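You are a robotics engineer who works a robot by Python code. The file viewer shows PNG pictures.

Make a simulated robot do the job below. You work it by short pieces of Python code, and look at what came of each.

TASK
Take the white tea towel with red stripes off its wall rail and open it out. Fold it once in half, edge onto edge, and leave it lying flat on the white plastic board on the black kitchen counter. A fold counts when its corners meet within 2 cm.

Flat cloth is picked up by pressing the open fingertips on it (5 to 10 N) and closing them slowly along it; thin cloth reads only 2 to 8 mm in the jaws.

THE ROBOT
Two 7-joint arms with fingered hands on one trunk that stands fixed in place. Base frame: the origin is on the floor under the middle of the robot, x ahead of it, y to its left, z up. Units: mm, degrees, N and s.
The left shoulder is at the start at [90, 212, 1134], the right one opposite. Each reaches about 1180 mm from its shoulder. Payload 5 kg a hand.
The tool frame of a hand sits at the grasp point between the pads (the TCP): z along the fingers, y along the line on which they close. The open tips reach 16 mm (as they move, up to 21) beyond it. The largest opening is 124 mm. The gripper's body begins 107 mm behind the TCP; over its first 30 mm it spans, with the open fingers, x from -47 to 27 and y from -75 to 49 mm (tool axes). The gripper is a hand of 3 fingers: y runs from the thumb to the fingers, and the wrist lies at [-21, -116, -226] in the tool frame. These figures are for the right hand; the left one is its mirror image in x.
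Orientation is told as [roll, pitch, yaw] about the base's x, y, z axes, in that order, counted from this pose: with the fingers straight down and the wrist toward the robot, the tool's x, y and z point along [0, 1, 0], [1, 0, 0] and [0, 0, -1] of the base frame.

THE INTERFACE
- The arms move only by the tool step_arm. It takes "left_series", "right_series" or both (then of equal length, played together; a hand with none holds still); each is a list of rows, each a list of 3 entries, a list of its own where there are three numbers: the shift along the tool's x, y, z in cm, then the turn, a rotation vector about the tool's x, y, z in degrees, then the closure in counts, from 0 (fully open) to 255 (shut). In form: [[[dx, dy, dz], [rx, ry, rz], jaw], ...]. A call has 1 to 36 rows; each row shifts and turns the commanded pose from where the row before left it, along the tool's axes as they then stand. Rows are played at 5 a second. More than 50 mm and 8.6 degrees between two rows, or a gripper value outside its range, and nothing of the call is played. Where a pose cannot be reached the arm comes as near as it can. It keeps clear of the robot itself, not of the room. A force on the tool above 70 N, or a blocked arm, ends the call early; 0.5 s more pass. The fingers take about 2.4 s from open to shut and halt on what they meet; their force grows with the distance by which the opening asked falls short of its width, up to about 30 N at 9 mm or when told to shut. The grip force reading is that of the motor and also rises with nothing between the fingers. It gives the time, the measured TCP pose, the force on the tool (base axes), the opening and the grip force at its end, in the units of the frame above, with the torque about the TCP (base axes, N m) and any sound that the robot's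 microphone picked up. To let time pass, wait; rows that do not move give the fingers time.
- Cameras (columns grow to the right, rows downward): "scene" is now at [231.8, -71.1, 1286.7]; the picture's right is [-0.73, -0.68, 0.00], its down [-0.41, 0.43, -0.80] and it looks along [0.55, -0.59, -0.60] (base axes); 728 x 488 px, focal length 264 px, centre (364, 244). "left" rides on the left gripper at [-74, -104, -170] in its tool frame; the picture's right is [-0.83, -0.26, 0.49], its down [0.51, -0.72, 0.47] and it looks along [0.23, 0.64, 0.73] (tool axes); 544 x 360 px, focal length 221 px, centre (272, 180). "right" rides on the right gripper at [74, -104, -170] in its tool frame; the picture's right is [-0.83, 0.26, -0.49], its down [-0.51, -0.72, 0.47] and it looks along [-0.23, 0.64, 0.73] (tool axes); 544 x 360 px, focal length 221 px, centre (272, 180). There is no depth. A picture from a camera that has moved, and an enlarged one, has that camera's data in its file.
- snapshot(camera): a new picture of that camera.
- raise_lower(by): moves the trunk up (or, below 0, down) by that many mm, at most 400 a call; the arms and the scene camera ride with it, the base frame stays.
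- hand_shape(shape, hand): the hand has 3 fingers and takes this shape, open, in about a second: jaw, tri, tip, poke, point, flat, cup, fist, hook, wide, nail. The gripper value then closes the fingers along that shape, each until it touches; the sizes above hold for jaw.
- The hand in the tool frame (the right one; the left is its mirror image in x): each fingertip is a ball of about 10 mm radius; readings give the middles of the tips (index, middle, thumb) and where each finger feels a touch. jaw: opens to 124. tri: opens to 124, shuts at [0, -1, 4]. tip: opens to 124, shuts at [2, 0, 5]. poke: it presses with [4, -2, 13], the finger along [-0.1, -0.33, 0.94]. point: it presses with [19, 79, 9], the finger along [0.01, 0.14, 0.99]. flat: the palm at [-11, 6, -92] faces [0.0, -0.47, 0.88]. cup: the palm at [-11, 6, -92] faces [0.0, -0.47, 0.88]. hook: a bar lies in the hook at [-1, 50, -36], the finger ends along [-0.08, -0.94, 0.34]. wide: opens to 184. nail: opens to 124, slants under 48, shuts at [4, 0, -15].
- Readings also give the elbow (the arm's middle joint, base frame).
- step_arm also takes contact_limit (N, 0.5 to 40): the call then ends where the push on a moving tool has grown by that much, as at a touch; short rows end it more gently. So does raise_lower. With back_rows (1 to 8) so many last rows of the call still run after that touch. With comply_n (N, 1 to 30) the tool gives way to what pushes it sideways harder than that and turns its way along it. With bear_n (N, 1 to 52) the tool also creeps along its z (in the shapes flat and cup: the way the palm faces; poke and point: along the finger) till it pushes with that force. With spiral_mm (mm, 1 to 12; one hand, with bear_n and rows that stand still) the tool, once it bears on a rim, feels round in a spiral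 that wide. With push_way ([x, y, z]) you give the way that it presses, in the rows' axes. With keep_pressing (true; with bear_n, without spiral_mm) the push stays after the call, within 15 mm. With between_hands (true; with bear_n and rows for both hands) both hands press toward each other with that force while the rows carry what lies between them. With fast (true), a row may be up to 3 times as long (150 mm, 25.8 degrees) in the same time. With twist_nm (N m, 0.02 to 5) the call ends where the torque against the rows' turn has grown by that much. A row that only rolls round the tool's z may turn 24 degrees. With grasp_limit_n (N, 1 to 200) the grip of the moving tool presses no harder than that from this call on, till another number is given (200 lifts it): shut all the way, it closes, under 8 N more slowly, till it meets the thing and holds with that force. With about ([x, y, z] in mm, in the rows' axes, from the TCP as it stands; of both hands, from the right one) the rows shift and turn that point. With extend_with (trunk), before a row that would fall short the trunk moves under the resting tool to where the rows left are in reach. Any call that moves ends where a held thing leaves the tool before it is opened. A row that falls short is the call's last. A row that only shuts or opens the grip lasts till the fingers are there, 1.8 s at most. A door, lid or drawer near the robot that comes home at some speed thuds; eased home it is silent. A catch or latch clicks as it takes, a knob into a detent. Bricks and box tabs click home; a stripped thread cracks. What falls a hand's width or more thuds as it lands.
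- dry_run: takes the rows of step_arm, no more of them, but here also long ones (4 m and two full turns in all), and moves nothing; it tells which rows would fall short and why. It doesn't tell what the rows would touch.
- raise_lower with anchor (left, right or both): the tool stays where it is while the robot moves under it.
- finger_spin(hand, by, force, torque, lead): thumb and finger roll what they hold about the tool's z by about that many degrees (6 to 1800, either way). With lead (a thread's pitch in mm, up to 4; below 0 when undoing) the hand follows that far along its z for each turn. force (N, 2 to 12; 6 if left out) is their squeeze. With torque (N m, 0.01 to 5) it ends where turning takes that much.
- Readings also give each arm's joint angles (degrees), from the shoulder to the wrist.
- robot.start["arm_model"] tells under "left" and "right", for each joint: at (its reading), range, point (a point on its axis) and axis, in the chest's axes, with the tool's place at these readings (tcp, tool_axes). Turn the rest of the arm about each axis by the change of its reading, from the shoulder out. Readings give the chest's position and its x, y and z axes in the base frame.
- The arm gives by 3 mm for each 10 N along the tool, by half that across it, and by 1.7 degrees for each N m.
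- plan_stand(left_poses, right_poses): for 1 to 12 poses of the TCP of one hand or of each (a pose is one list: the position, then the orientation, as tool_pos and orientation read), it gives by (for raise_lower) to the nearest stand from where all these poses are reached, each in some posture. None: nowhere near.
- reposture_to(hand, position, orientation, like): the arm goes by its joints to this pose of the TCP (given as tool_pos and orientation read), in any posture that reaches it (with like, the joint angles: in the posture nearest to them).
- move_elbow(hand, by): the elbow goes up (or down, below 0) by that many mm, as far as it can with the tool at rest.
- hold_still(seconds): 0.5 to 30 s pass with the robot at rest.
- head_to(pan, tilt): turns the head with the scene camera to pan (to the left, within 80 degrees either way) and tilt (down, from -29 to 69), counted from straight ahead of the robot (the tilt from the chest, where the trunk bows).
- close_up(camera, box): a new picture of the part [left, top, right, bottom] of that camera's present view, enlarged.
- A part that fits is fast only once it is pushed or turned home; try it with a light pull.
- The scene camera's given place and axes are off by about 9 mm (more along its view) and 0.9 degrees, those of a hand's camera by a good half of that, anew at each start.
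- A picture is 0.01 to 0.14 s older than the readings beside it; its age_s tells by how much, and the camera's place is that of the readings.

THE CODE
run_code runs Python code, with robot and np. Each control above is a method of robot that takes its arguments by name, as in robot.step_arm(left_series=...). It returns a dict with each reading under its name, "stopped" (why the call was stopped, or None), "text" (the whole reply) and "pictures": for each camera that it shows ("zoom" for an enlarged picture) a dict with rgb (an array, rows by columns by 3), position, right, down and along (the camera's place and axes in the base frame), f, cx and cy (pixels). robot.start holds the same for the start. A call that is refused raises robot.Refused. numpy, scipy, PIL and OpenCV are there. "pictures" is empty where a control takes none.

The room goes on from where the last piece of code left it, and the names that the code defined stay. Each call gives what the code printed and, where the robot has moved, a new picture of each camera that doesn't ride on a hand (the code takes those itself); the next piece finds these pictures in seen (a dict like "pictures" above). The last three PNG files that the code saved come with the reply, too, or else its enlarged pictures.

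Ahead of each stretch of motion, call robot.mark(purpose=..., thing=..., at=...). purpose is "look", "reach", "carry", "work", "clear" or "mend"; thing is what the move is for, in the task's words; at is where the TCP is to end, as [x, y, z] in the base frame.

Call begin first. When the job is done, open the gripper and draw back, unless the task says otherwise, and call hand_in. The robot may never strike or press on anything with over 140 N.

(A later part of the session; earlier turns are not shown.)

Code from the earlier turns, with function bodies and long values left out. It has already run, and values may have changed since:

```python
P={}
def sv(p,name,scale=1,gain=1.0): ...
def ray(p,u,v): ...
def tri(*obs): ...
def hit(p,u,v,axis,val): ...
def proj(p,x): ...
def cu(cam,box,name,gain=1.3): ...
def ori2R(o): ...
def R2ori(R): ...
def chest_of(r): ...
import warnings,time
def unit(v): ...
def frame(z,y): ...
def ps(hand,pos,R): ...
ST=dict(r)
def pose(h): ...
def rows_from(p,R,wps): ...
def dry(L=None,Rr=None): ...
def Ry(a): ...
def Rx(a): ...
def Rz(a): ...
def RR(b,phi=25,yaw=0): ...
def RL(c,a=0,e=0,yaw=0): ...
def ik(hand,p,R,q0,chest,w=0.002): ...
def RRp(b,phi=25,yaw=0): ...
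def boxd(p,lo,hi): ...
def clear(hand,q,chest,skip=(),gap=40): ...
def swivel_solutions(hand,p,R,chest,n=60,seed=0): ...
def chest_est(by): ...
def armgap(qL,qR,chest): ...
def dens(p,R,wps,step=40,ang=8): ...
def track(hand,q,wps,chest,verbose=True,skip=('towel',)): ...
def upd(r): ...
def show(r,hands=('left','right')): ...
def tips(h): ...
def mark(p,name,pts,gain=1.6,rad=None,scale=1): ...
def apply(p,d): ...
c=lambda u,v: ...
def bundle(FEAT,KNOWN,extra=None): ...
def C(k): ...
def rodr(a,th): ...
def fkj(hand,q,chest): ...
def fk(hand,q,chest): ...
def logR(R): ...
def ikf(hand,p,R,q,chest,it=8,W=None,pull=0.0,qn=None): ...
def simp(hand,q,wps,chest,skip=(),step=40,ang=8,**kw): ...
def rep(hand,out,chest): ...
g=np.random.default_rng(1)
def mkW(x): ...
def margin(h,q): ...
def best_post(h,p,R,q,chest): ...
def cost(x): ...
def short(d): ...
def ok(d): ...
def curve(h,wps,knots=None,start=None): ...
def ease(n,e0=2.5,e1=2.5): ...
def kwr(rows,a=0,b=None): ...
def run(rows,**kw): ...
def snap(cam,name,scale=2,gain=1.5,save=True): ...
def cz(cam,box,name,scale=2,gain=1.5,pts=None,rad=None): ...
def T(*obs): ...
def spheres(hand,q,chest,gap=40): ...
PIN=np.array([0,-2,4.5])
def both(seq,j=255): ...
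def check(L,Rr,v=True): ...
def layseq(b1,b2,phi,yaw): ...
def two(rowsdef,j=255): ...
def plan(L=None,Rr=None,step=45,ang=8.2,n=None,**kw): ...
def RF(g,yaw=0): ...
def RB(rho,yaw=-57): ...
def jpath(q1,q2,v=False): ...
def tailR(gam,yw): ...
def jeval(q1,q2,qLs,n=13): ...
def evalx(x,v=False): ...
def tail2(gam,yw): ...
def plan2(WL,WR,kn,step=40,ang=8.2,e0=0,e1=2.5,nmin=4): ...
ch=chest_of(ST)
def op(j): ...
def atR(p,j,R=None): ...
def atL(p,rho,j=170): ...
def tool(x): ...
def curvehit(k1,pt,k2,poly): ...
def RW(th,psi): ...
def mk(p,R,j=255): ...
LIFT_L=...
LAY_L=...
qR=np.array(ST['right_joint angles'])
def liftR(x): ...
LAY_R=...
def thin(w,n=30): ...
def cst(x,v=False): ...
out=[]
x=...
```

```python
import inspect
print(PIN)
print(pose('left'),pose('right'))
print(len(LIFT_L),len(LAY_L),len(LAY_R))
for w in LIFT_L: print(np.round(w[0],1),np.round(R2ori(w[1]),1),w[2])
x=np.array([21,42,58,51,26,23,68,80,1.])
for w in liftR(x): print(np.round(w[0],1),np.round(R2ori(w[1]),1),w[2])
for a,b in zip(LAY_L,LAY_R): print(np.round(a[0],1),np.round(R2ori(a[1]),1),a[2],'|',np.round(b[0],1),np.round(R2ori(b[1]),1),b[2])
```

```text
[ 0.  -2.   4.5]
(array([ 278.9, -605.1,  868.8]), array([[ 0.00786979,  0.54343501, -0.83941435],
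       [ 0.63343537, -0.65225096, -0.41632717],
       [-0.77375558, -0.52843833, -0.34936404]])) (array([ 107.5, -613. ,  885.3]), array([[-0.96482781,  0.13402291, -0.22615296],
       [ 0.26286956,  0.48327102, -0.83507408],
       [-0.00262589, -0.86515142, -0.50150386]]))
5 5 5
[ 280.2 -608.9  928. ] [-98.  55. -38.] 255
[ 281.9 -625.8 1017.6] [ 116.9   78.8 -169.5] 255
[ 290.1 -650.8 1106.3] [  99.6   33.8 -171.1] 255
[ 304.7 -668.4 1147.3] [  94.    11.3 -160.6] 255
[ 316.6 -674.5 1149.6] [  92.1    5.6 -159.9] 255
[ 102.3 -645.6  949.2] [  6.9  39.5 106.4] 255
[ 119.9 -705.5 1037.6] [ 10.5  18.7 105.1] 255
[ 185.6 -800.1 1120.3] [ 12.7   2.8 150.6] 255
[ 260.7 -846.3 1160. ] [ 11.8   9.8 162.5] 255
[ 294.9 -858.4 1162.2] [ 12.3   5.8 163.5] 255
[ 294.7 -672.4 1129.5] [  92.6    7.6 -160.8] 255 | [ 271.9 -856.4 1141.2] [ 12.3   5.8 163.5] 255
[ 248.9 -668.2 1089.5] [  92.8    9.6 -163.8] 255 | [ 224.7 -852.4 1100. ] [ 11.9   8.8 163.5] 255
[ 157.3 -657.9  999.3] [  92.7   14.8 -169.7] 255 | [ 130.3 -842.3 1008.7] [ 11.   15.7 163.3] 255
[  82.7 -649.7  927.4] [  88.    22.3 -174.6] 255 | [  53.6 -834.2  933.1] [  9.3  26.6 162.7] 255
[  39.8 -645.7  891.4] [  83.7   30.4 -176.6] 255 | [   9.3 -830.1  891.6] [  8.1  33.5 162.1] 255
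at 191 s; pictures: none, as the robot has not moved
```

```python
x=np.array([21,42,58,51,26,23,68,80,1.])
rows,W=plan(LIFT_L,liftR(x),step=32,ang=8,e0=2,e1=4,n=24)
print(len(rows['left']))
d=robot.dry_run(**kwr(rows))
print(d['text'][:1200])
for a,b in zip(W['left'],W['right']):
    pa=a[0]+a[1]@PIN;pb=b[0]+b[1]@PIN
    print(pa.round(0),pb.round(0),round(np.linalg.norm(pa-pb),1))
snap('scene','s0');snap('left','l0');snap('right','r0')
```

```text
29
every row is in reach
left fingertips at the last pose, as now bent (base frame): [[312.0, -682.0, 1145.0], [313.0, -680.0, 1164.0], [327.0, -674.0, 1153.0]]
right fingertips at the last pose, as now bent (base frame): [[286.0, -866.0, 1158.0], [297.0, -842.0, 1155.0], [303.0, -861.0, 1160.0]]
[ 274. -606.  871.] [ 106. -619.  887.] 169.8
[ 274. -606.  876.] [ 104. -621.  893.] 171.3
[ 275. -607.  883.] [ 104. -625.  901.] 172.8
[ 275. -608.  892.] [ 103. -629.  909.] 174.1
[ 275. -609.  900.] [ 103. -634.  918.] 175.2
[ 276. -610.  910.] [ 103. -639.  927.] 176.3
[ 276. -611.  919.] [ 103. -644.  936.] 177.5
[ 277. -612.  930.] [ 103. -650.  947.] 178.8
[ 278. -613.  941.] [ 103. -656.  957.] 180.0
[ 278. -615.  953.] [ 105. -663.  969.] 180.6
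[ 279. -618.  966.] [ 107. -671.  982.] 180.7
[ 279. -621.  980.] [ 109. -680.  995.] 180.4
[ 280. -624.  994.] [ 113. -689. 1009.] 180.1
[ 280. -627. 1007.] [ 116. -699. 1022.] 179.8
[ 281. -630. 1020.] [ 120. -709. 1034.] 179.8
[ 282. -633. 1033.] [ 125. -720. 1046.] 179.8
[ 283. -636. 1045.] [ 132. -732. 1058.] 179.6
[ 284. -640. 1058.] [ 140. -746. 1069.] 179.4
[ 286. -643. 1071.] [ 149. -759. 1081.] 179.4
[ 287. -647. 1083.] [ 160. -773. 1092.] 179.7
[ 289. -650. 1095.] [ 172. -787. 1103.] 180.2
[ 292. -654. 1106.] [ 185. -800. 1114.] 180.7
[ 294. -658. 1118.] [ 199. -812. 1125.] 181.0
[ 297. -662. 1130.] [ 215. -823. 1138.] 180.8
[ 301. -666. 1141.] [ 235. -834. 1149.] 180.8
[ 306. -671. 1147.] [ 256. -845. 1155.] 181.4
[ 312. -674. 1149.] [ 274. -853. 1157.] 182.4
[ 317. -677. 1150.] [ 290. -858. 1158.] 183.1
[ 320. -678. 1150.] [ 297. -860. 1158.] 183.6
at 191 s; pictures: scene, s0.png, l0.png, r0.png
```

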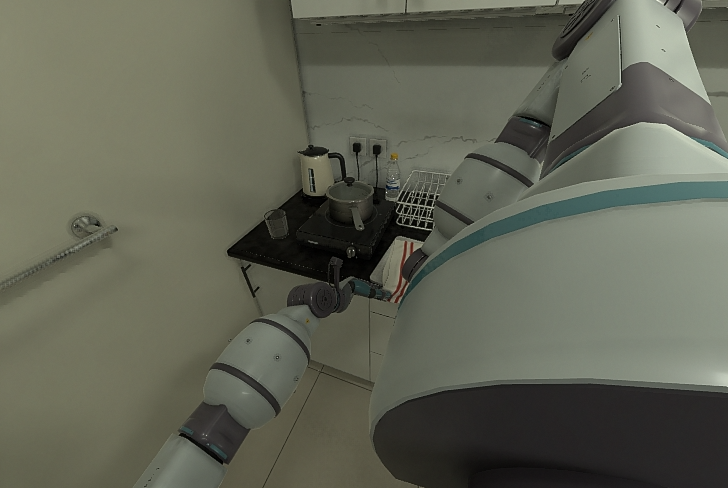

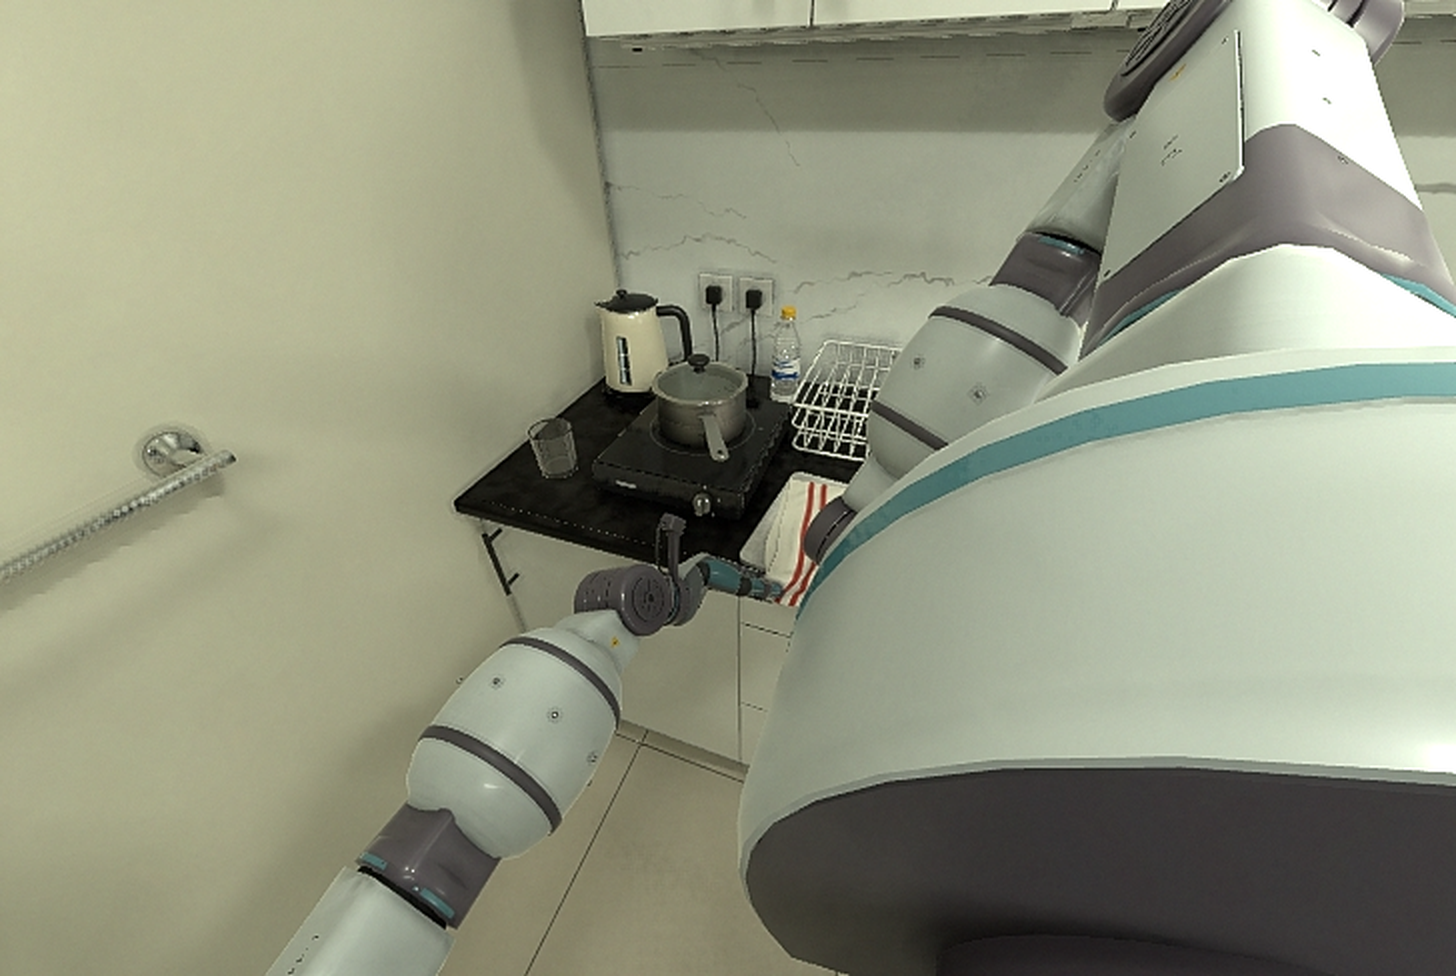

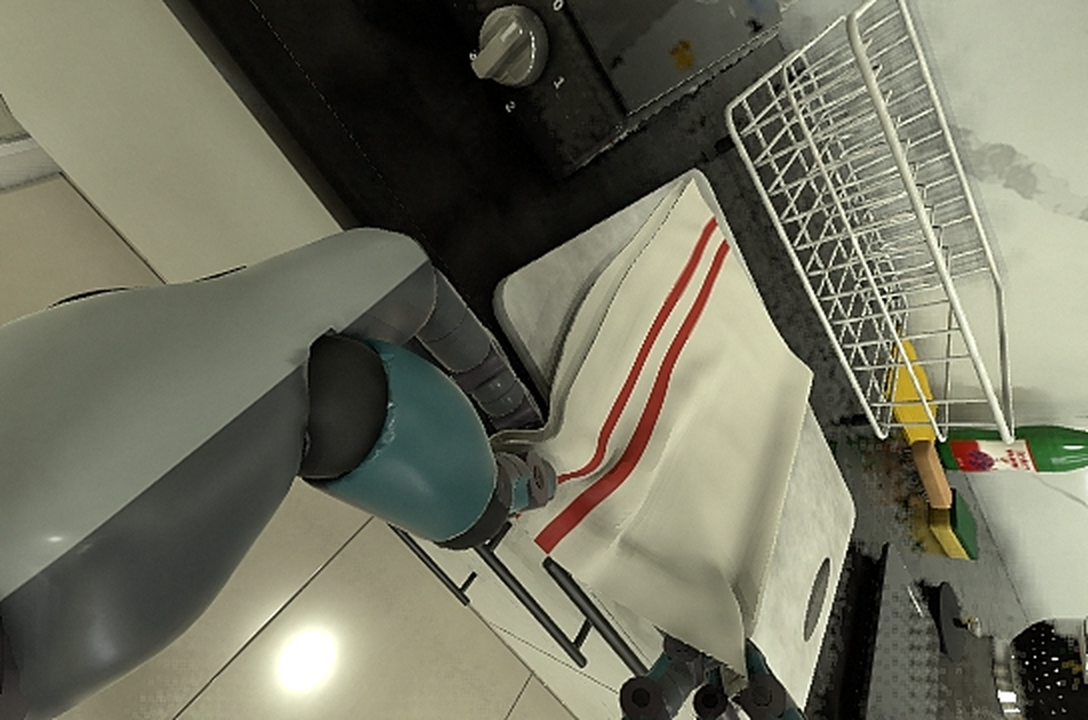

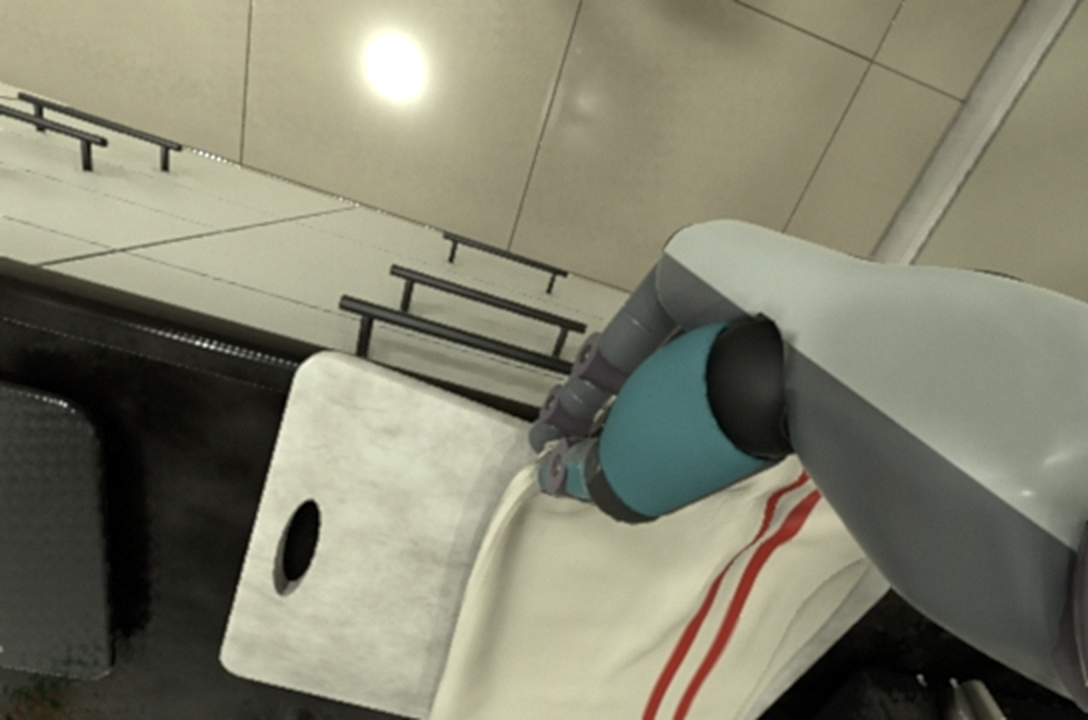

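```python
robot.mark(purpose='carry',thing='folded tea towel',at=[317,-675,1150])
r=run(rows)
snap('scene','s1');snap('left','l1');snap('right','r1')
```

```text
t 201.2 stopped None chest [32.5, -0.5, 1314.3]
left [318.6, -678.1, 1148.1] [92.0, 5.3, -159.9] F [-0.1, -1.9, 0.1] w 0.0 gf 30.1 
    q [80.9, -21.6, -86.6, 87.2, -109.3, 13.8, 75.5] elb [431.7, 2.5, 1095.3]
right [291.7, -857.4, 1161.4] [12.0, 5.9, 163.7] F [0.3, 2.8, -0.9] w 0.0 gf 30.5 
    q [15.6, 133.1, -44.4, 89.5, -53.4, 83.6, -7.9] elb [107.1, -575.5, 1611.1]
at 202 s; pictures: scene, s1.png, l1.png, r1.png
```

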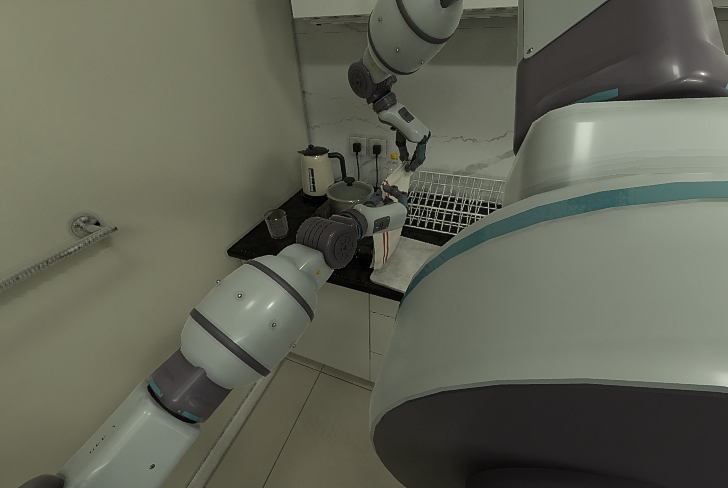

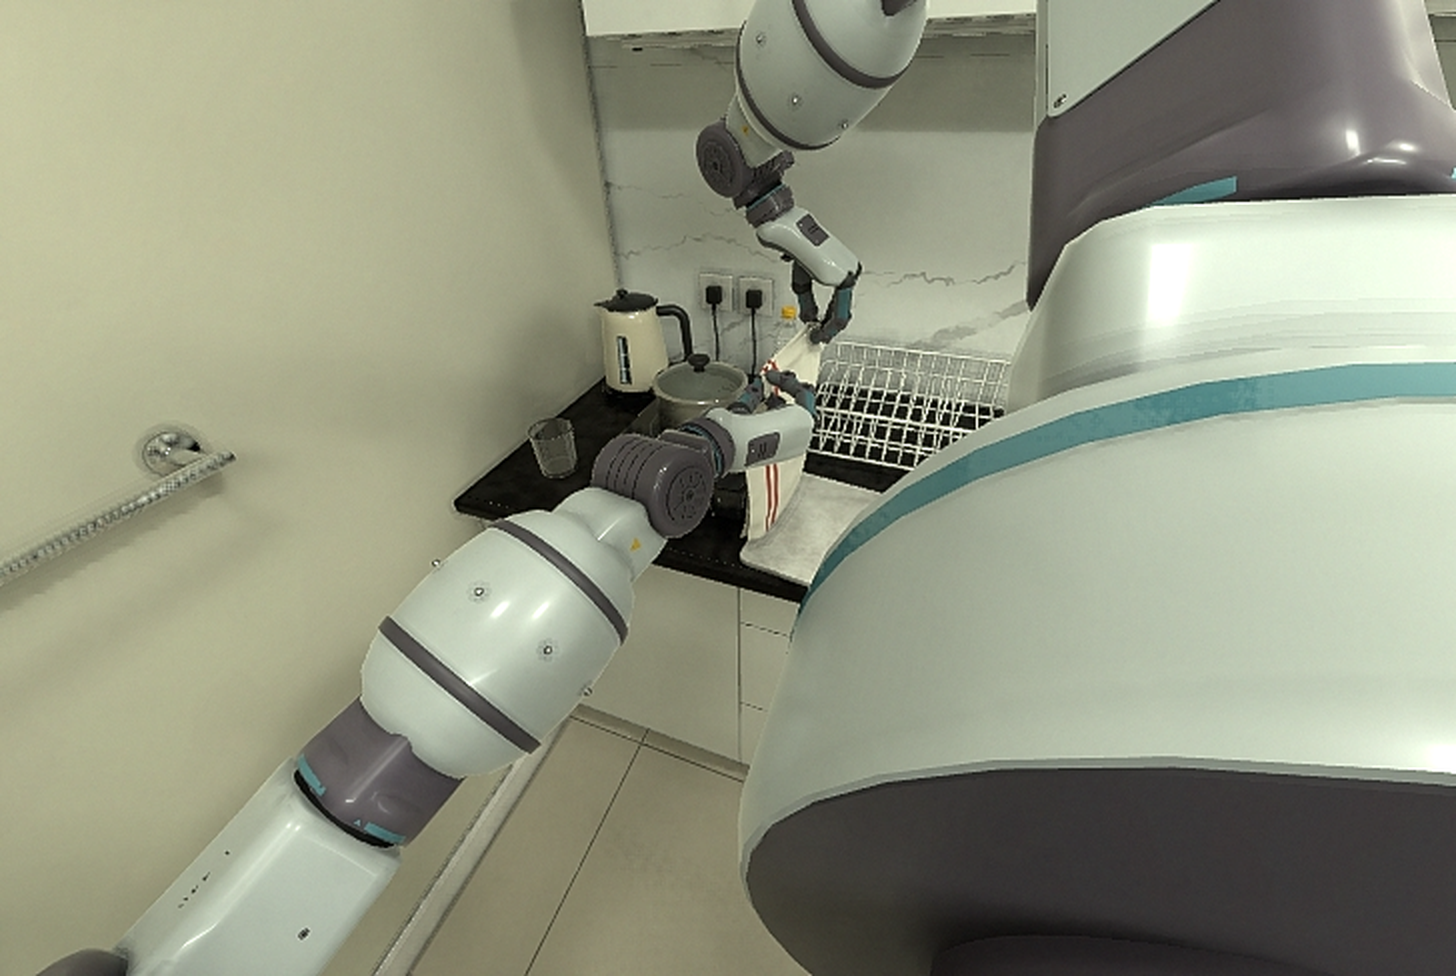

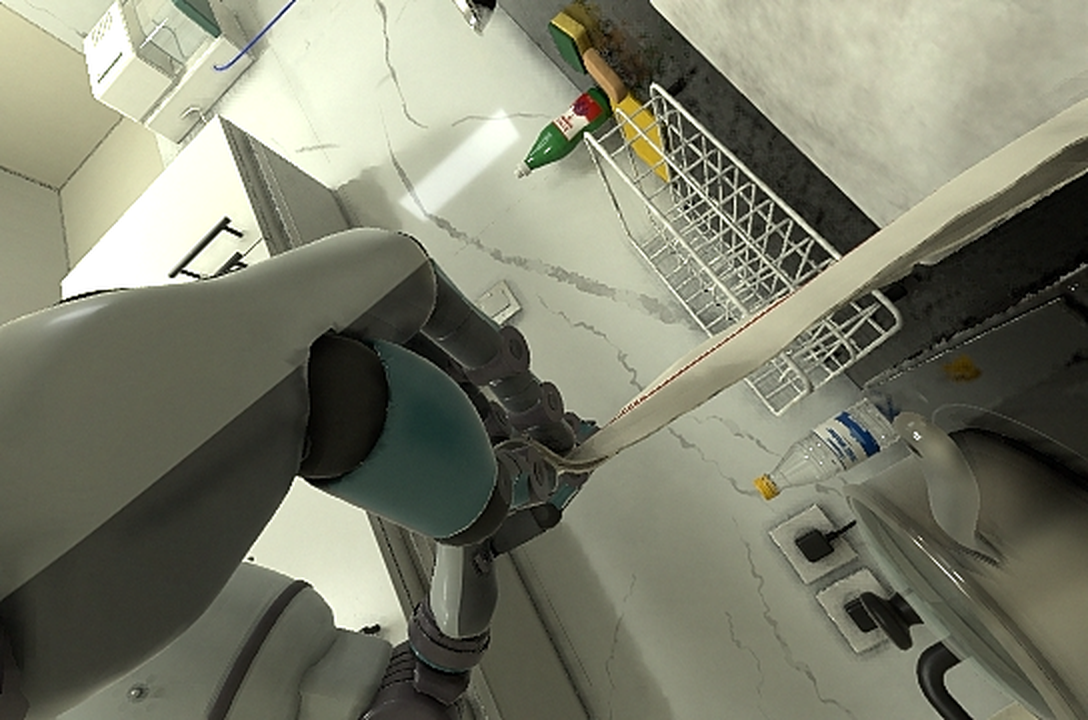

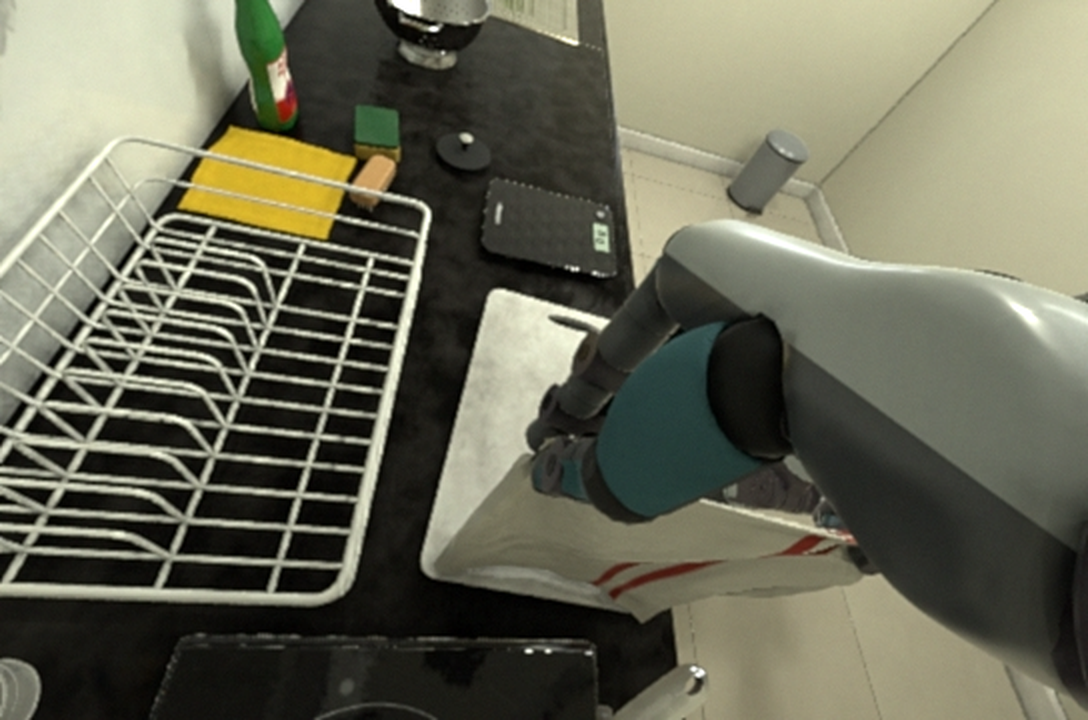

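```python
cz('scene',[350,200,440,290],'zs',scale=2,gain=1.6)
cz('right',[190,220,390,330],'zr',scale=2,gain=1.5)
cz('left',[400,20,544,160],'zl',scale=2,gain=1.5)
for k in('zs','zr','zl'): print(P[k]['rgb'].shape)
```

```text
(488, 728, 3)
(360, 544, 3)
(360, 544, 3)
at 202 s; pictures: zs.png, zr.png, zl.png
```

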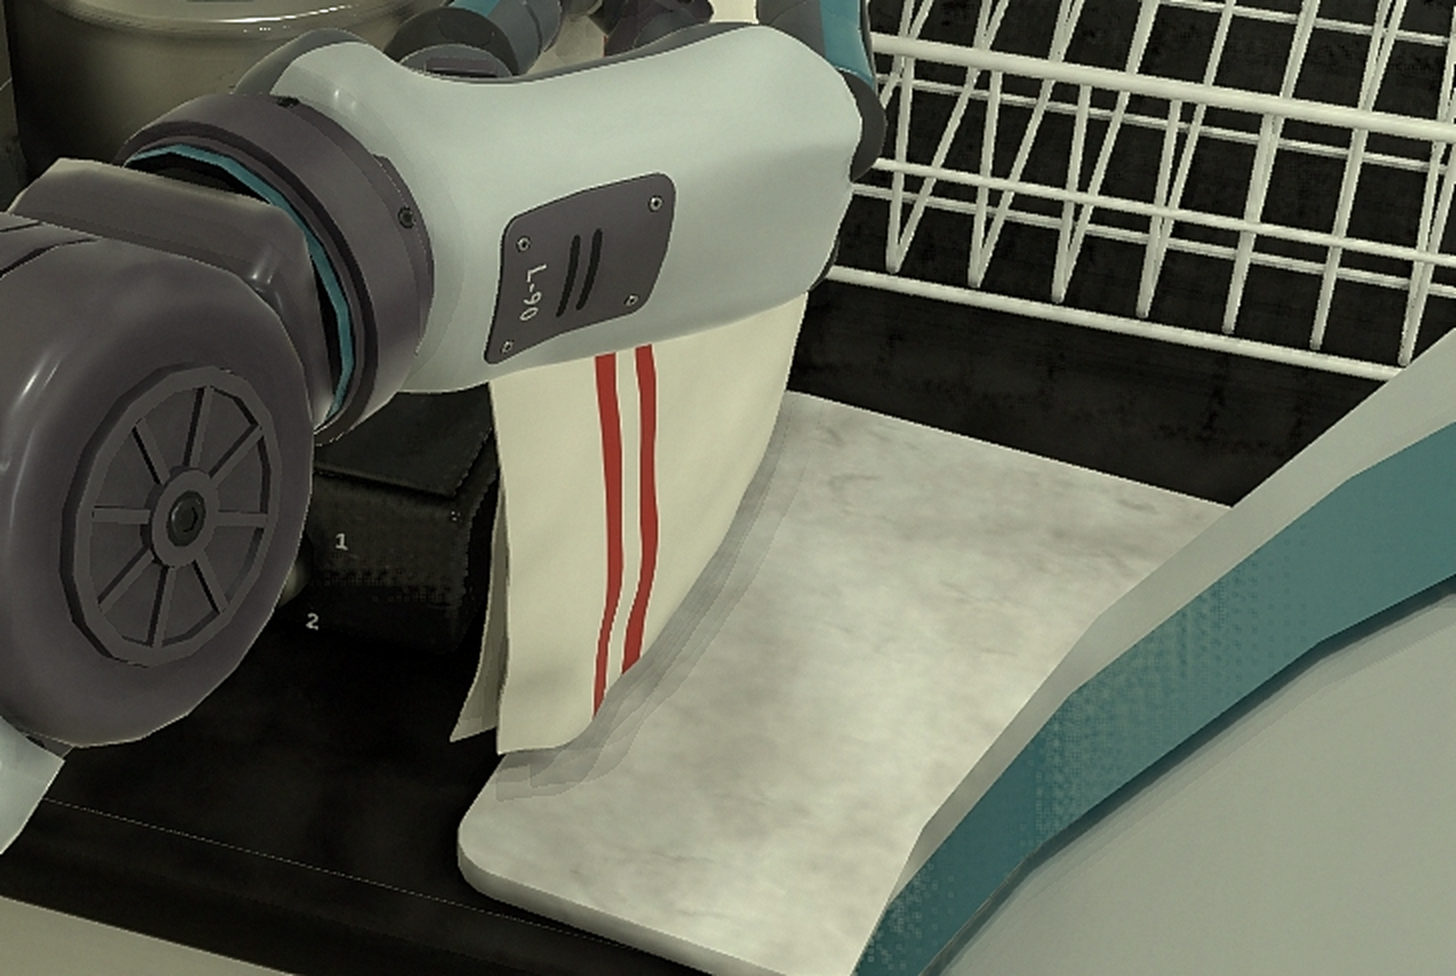

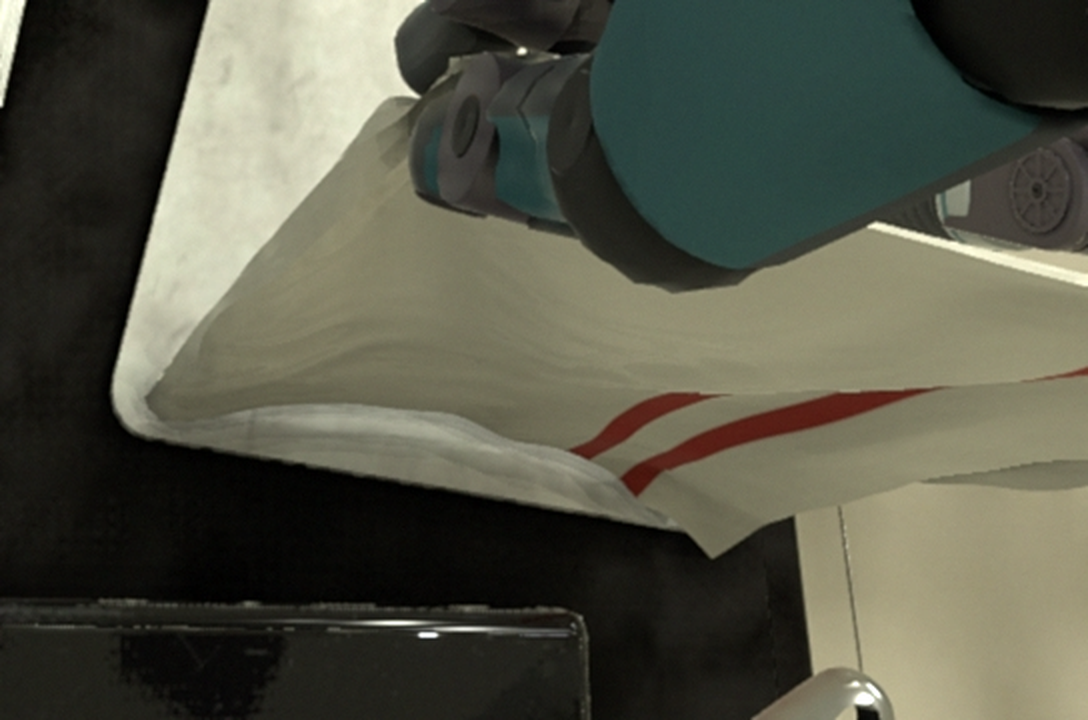

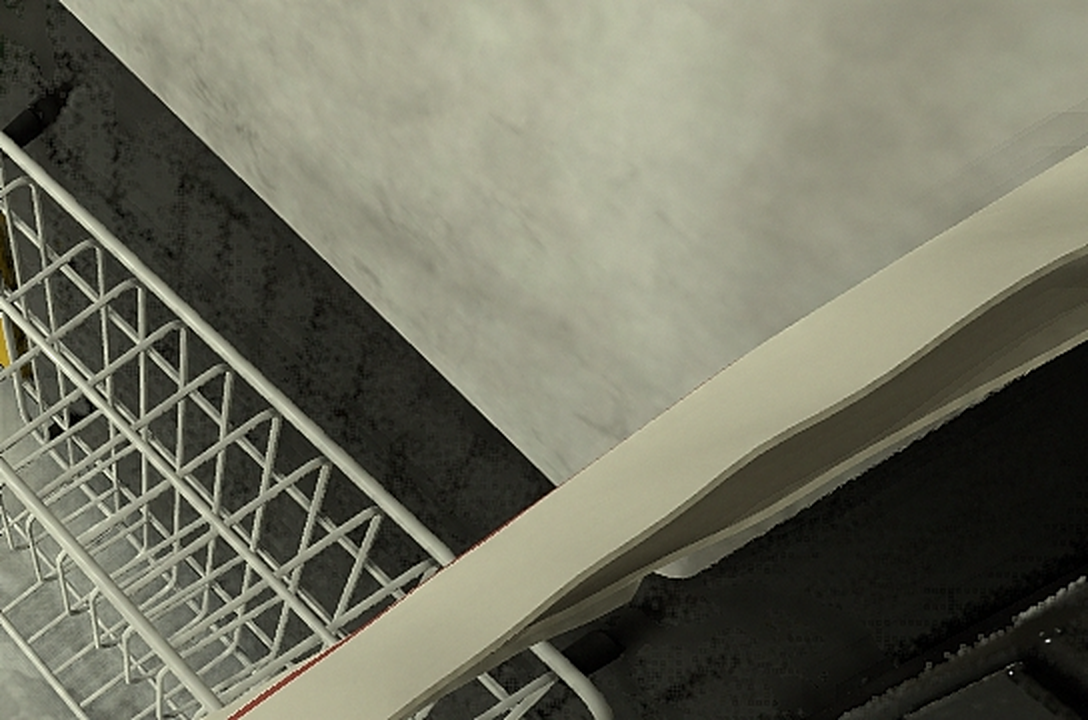

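```python
print(T(('zs',450/2,741/2),('zr',712/2,557/2)))
print(T(('zl',648/2,574/2),('zr',150/2,405/2)))
for z in(870,875,880,885): print(z,hit(C('zs'),498/2,753/2,2,z),hit(C('zs'),450/2,741/2,2,z),hit(C('zr'),712/2,557/2,2,z),hit(C('zr'),147/2,402/2,2,z))
print(hit(C('zr'),120/2,420/2,2,860), hit(C('zs'),462/2,855/2,2,860))
print(hit(C('zr'),150/2,435/2,2,860),hit(C('zr'),650/2,525/2,2,860),hit(C('zr'),115/2,380/2,2,860),hit(C('zr'),205/2,10/2,2,860))
print(hit(C('zs'),500/2,882/2,2,860),hit(C('zs'),780/2,972/2,2,860),hit(C('zs'),800/2,393/2,2,860),hit(C('zs'),1230/2,507/2,2,860))
```

```text
(array([ 358.5, -680.4,  880.1]), [1.5, 1.5])
(array([ 316.6, -891.7,  867.8]), [1.5, 1.5])
870 [ 348.3 -690.1  870. ] [ 363.6 -690.3  870. ] [ 356.9 -675.7  870. ] [ 314.4 -893.   870. ]
875 [ 346.7 -685.1  875. ] [ 361.8 -685.3  875. ] [ 357.  -678.3  875. ] [ 314.9 -893.2  875. ]
880 [ 345.  -680.1  880. ] [ 360.  -680.3  880. ] [ 357.1 -680.8  880. ] [ 315.4 -893.5  880. ]
885 [ 343.3 -675.1  885. ] [ 358.1 -675.3  885. ] [ 357.2 -683.3  885. ] [ 316.  -893.8  885. ]
[ 319.7 -901.   860. ] [ 347.8 -655.9  860. ]
[ 324.  -889.8  860. ] [ 346.6 -696.   860. ] [ 306.6 -904.9  860. ] [ 158.4 -890.7  860. ]
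[ 333.8 -649.3  860. ] [ 249.3 -642.5  860. ] [ 310.4 -909.4  860. ] [ 159.6 -893.   860. ]
at 202 s; pictures: none, as the robot has not moved
```

```python
U=np.array([0.993,-0.12,0]);V=np.array([0.12,0.993,0]);BC=np.array([154,-759,0.])
def uv(p): p=np.array(p,float);return np.array([(p-BC)@U,(p-BC)@V,p[2]]).round(1)
def xyz(u,v,z): return BC+u*U+v*V+np.array([0,0,z])
def pinch(h): p,R=pose(h);return p+R@PIN
print(uv(pinch('left')),uv(pinch('right')),np.linalg.norm(pinch('left')-pinch('right')))
for a,b in zip(LAY_L,LAY_R): print(uv(a[0]+a[1]@PIN),uv(b[0]+b[1]@PIN))
print(T(('zs',778/2,415/2),('zr',147/2,402/2)),T(('zs',785/2,385/2),('zr',147/2,402/2)))
print(uv(hit(C('zr'),0,0,2,860)))
for p in [(550,316),(600,330)]: print(uv(hit(C('r1'),p[0]/2,p[1]/2,2,860)))
for p in [(318,502),(300,505),(277,570),(285,593),(305,570),(320,525)]: print(uv(hit(C('r0'),p[0]/2,p[1]/2,2,860)))
```

```text
[ 157.5   97.  1148.4] [ 150.8  -82.5 1157.2] 179.78564277590738
[ 133.    99.7 1130. ] [ 131.   -83.9 1137. ]
[  86.9   98.2 1090. ] [  83.9  -85.6 1096. ]
[  -5.7   97.  1000. ] [ -10.7  -86.9 1005. ]
[-81.1  96.  928. ] [-87.1 -88.1 930. ]
[-124.3   94.8  892. ] [-131.3  -89.4  889. ]
(array([ 313.8, -892.4,  861.5]), [0.3, 0.3]) (array([ 313.7, -893.4,  873.6]), [1.1, 1.1])
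[  37.4 -212.2  860. ]
[-172.9  -39.1  860. ]
[-174.1   38.5  860. ]
[-166.3   36.8  860. ]
[-174.9   30.7  860. ]
[-175.9  -24.2  860. ]
[-167.3  -41.6  860. ]
[-160.6  -17.4  860. ]
[-161.1   20.9  860. ]
at 202 s; pictures: none, as the robot has not moved
```

```python
LU=[(135,97.5,1130),(90,97,1090),(0,96,1000),(-72,95,928),(-111,94,892)]
RU=[(130,-82,1138),(85,-82.5,1097),(-6,-83.5,1005),(-79,-84.5,930),(-118,-85.5,890)]
LAY_L2=[mk(xyz(*p),w[1]) for p,w in zip(LU,LAY_L)]
LAY_R2=[mk(xyz(*p),w[1]) for p,w in zip(RU,LAY_R)]
rows,W=plan(LAY_L2,LAY_R2,step=24,ang=8,e0=2,e1=3)
print(len(rows['left']));print(robot.dry_run(**kwr(rows))['text'][:600])
rows,W=plan(LAY_L2[:3],LAY_R2[:3],step=22,ang=8,e0=2,e1=2.5)
print(len(rows['left']));print(robot.dry_run(**kwr(rows))['text'][:600])
for a,b in zip(W['left'],W['right']):
    pa=a[0]+a[1]@PIN;pb=b[0]+b[1]@PIN
    print(uv(pa),uv(pb),round(np.linalg.norm(pa-pb),1))
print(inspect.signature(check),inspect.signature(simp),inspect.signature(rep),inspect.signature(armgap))
```

```text
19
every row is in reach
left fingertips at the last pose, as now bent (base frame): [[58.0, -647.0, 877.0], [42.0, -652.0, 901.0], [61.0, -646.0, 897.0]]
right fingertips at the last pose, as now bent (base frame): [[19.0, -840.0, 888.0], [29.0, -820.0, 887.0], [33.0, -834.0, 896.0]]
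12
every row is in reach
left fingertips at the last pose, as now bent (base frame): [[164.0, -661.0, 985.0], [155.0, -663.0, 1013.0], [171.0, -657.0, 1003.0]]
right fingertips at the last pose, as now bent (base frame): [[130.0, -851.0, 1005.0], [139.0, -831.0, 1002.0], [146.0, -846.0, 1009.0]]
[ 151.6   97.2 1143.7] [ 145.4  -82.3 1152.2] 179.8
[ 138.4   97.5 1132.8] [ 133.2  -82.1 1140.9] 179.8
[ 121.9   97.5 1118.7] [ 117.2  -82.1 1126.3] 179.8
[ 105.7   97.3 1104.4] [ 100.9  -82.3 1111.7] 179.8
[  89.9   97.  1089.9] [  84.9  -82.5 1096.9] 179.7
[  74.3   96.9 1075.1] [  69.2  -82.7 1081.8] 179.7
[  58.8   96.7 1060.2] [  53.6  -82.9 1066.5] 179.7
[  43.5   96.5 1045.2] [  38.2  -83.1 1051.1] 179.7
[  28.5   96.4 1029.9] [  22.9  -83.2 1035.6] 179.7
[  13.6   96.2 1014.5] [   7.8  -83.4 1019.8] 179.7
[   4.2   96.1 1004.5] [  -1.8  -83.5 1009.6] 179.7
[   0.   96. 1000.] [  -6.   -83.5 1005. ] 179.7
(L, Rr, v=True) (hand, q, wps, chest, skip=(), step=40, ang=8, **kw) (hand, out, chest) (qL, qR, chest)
at 202 s; pictures: scene
```

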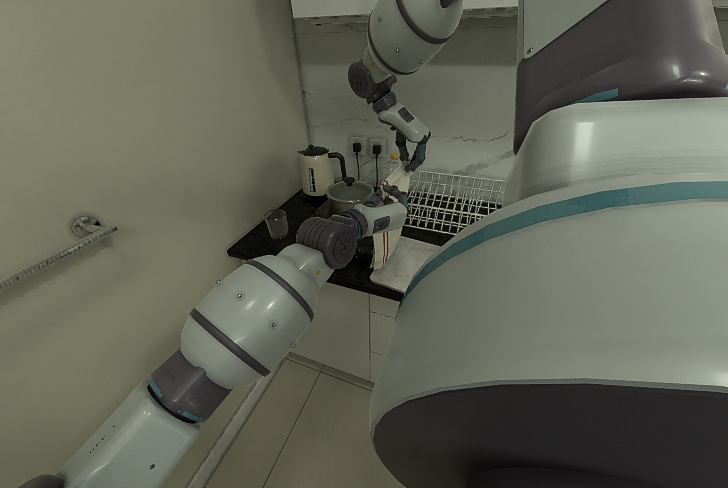

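```python
for w in LAY_L2: print('Lcam',(w[0]+w[1]@np.array([-74,-104,-170])).round(0),'wrist',(w[0]+w[1]@np.array([21,-116,-226])).round(0))
for w in LAY_R2: print('Rcam',(w[0]+w[1]@np.array([74,-104,-170])).round(0),'wrist',(w[0]+w[1]@np.array([-21,-116,-226])).round(0))
ch=chest_of(ST)
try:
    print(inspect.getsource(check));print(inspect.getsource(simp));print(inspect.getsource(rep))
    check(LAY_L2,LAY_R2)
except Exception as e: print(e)
```

```text
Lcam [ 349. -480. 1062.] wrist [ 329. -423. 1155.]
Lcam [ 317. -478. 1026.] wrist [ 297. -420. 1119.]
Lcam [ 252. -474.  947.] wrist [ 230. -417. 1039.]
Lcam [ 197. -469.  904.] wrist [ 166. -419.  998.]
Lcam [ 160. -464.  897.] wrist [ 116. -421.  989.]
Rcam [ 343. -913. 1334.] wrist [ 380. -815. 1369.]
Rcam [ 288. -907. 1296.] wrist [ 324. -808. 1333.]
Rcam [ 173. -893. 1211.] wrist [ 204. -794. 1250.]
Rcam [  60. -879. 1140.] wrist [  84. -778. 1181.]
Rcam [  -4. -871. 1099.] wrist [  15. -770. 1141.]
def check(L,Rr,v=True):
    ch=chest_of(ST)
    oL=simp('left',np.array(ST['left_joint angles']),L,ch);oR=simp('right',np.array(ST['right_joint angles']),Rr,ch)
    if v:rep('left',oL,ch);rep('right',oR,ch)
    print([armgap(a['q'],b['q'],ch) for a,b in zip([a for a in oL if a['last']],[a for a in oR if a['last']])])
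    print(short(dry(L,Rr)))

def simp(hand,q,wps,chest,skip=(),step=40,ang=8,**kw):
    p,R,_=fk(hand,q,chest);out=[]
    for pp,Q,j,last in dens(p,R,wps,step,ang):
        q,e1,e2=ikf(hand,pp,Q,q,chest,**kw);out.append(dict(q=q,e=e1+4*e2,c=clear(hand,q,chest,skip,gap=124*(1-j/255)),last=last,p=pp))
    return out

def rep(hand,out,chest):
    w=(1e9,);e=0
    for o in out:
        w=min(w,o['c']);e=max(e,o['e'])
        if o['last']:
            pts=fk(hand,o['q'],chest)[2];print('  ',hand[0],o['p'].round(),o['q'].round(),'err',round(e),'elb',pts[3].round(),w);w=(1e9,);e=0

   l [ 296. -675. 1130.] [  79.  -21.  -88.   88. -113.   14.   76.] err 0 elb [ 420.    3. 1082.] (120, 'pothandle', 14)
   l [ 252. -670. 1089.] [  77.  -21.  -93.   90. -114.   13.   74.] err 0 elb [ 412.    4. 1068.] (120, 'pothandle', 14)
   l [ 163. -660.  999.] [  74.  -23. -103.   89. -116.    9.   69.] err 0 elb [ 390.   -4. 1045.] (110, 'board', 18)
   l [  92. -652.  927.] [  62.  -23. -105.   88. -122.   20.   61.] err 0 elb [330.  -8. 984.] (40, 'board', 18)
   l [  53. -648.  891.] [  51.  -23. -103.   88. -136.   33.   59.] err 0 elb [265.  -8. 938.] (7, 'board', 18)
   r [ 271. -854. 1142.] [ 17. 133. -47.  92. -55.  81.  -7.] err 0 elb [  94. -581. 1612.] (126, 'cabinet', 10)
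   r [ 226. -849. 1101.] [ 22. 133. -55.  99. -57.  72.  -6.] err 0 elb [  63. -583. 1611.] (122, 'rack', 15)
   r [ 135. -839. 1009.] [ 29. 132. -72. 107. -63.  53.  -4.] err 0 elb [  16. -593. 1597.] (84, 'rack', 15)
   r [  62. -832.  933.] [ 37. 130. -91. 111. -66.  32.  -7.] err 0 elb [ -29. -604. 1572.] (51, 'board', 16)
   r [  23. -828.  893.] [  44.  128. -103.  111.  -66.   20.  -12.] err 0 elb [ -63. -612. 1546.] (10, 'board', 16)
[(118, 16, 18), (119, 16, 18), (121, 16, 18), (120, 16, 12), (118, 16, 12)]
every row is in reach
at 202 s; pictures: scene
```

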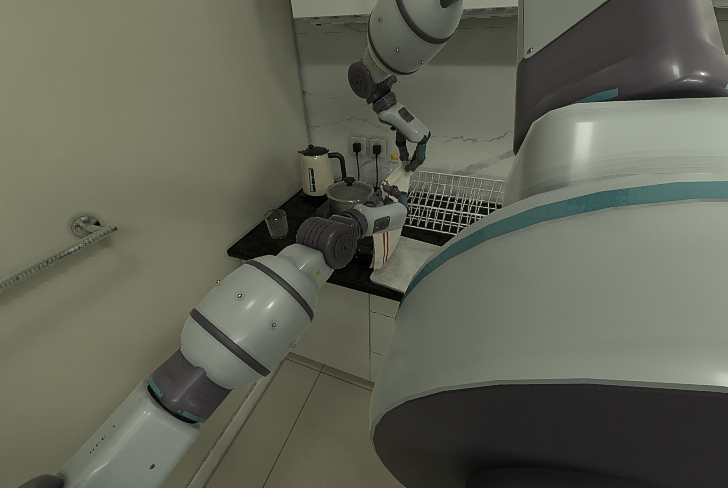

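```python
robot.mark(purpose='carry',thing='folded tea towel onto the white board',at=[53,-648,891])
rows,W=plan(LAY_L2[:3],LAY_R2[:3],step=22,ang=8,e0=2,e1=2.5)
r=run(rows)
print(uv(pinch('left')),uv(pinch('right')),np.linalg.norm(pinch('left')-pinch('right')))
cz('scene',[350,200,440,300],'zs',scale=2,gain=1.6);snap('left','l2');snap('right','r2')
```

```text
t 205.3 stopped None chest [32.1, -0.6, 1314.6]
left [162.2, -656.4, 1001.0] [92.8, 14.8, -169.4] F [-0.7, -7.8, -0.6] w 0.0 gf 30.0 
    q [58.2, -20.2, -92.8, 89.8, -110.6, 23.3, 48.0] elb [318.5, 11.0, 962.5]
right [136.1, -839.0, 1010.4] [11.0, 15.7, 163.0] F [0.1, 6.5, 0.2] w 0.0 gf 30.0 
    q [29.1, 131.7, -72.2, 107.3, -62.3, 53.0, -4.4] elb [17.0, -592.0, 1596.2]
[  -1.    99.1 1001.7] [  -5.3  -83.  1006.7] 182.19960781065205
at 206 s; pictures: scene, zs.png, l2.png, r2.png
```

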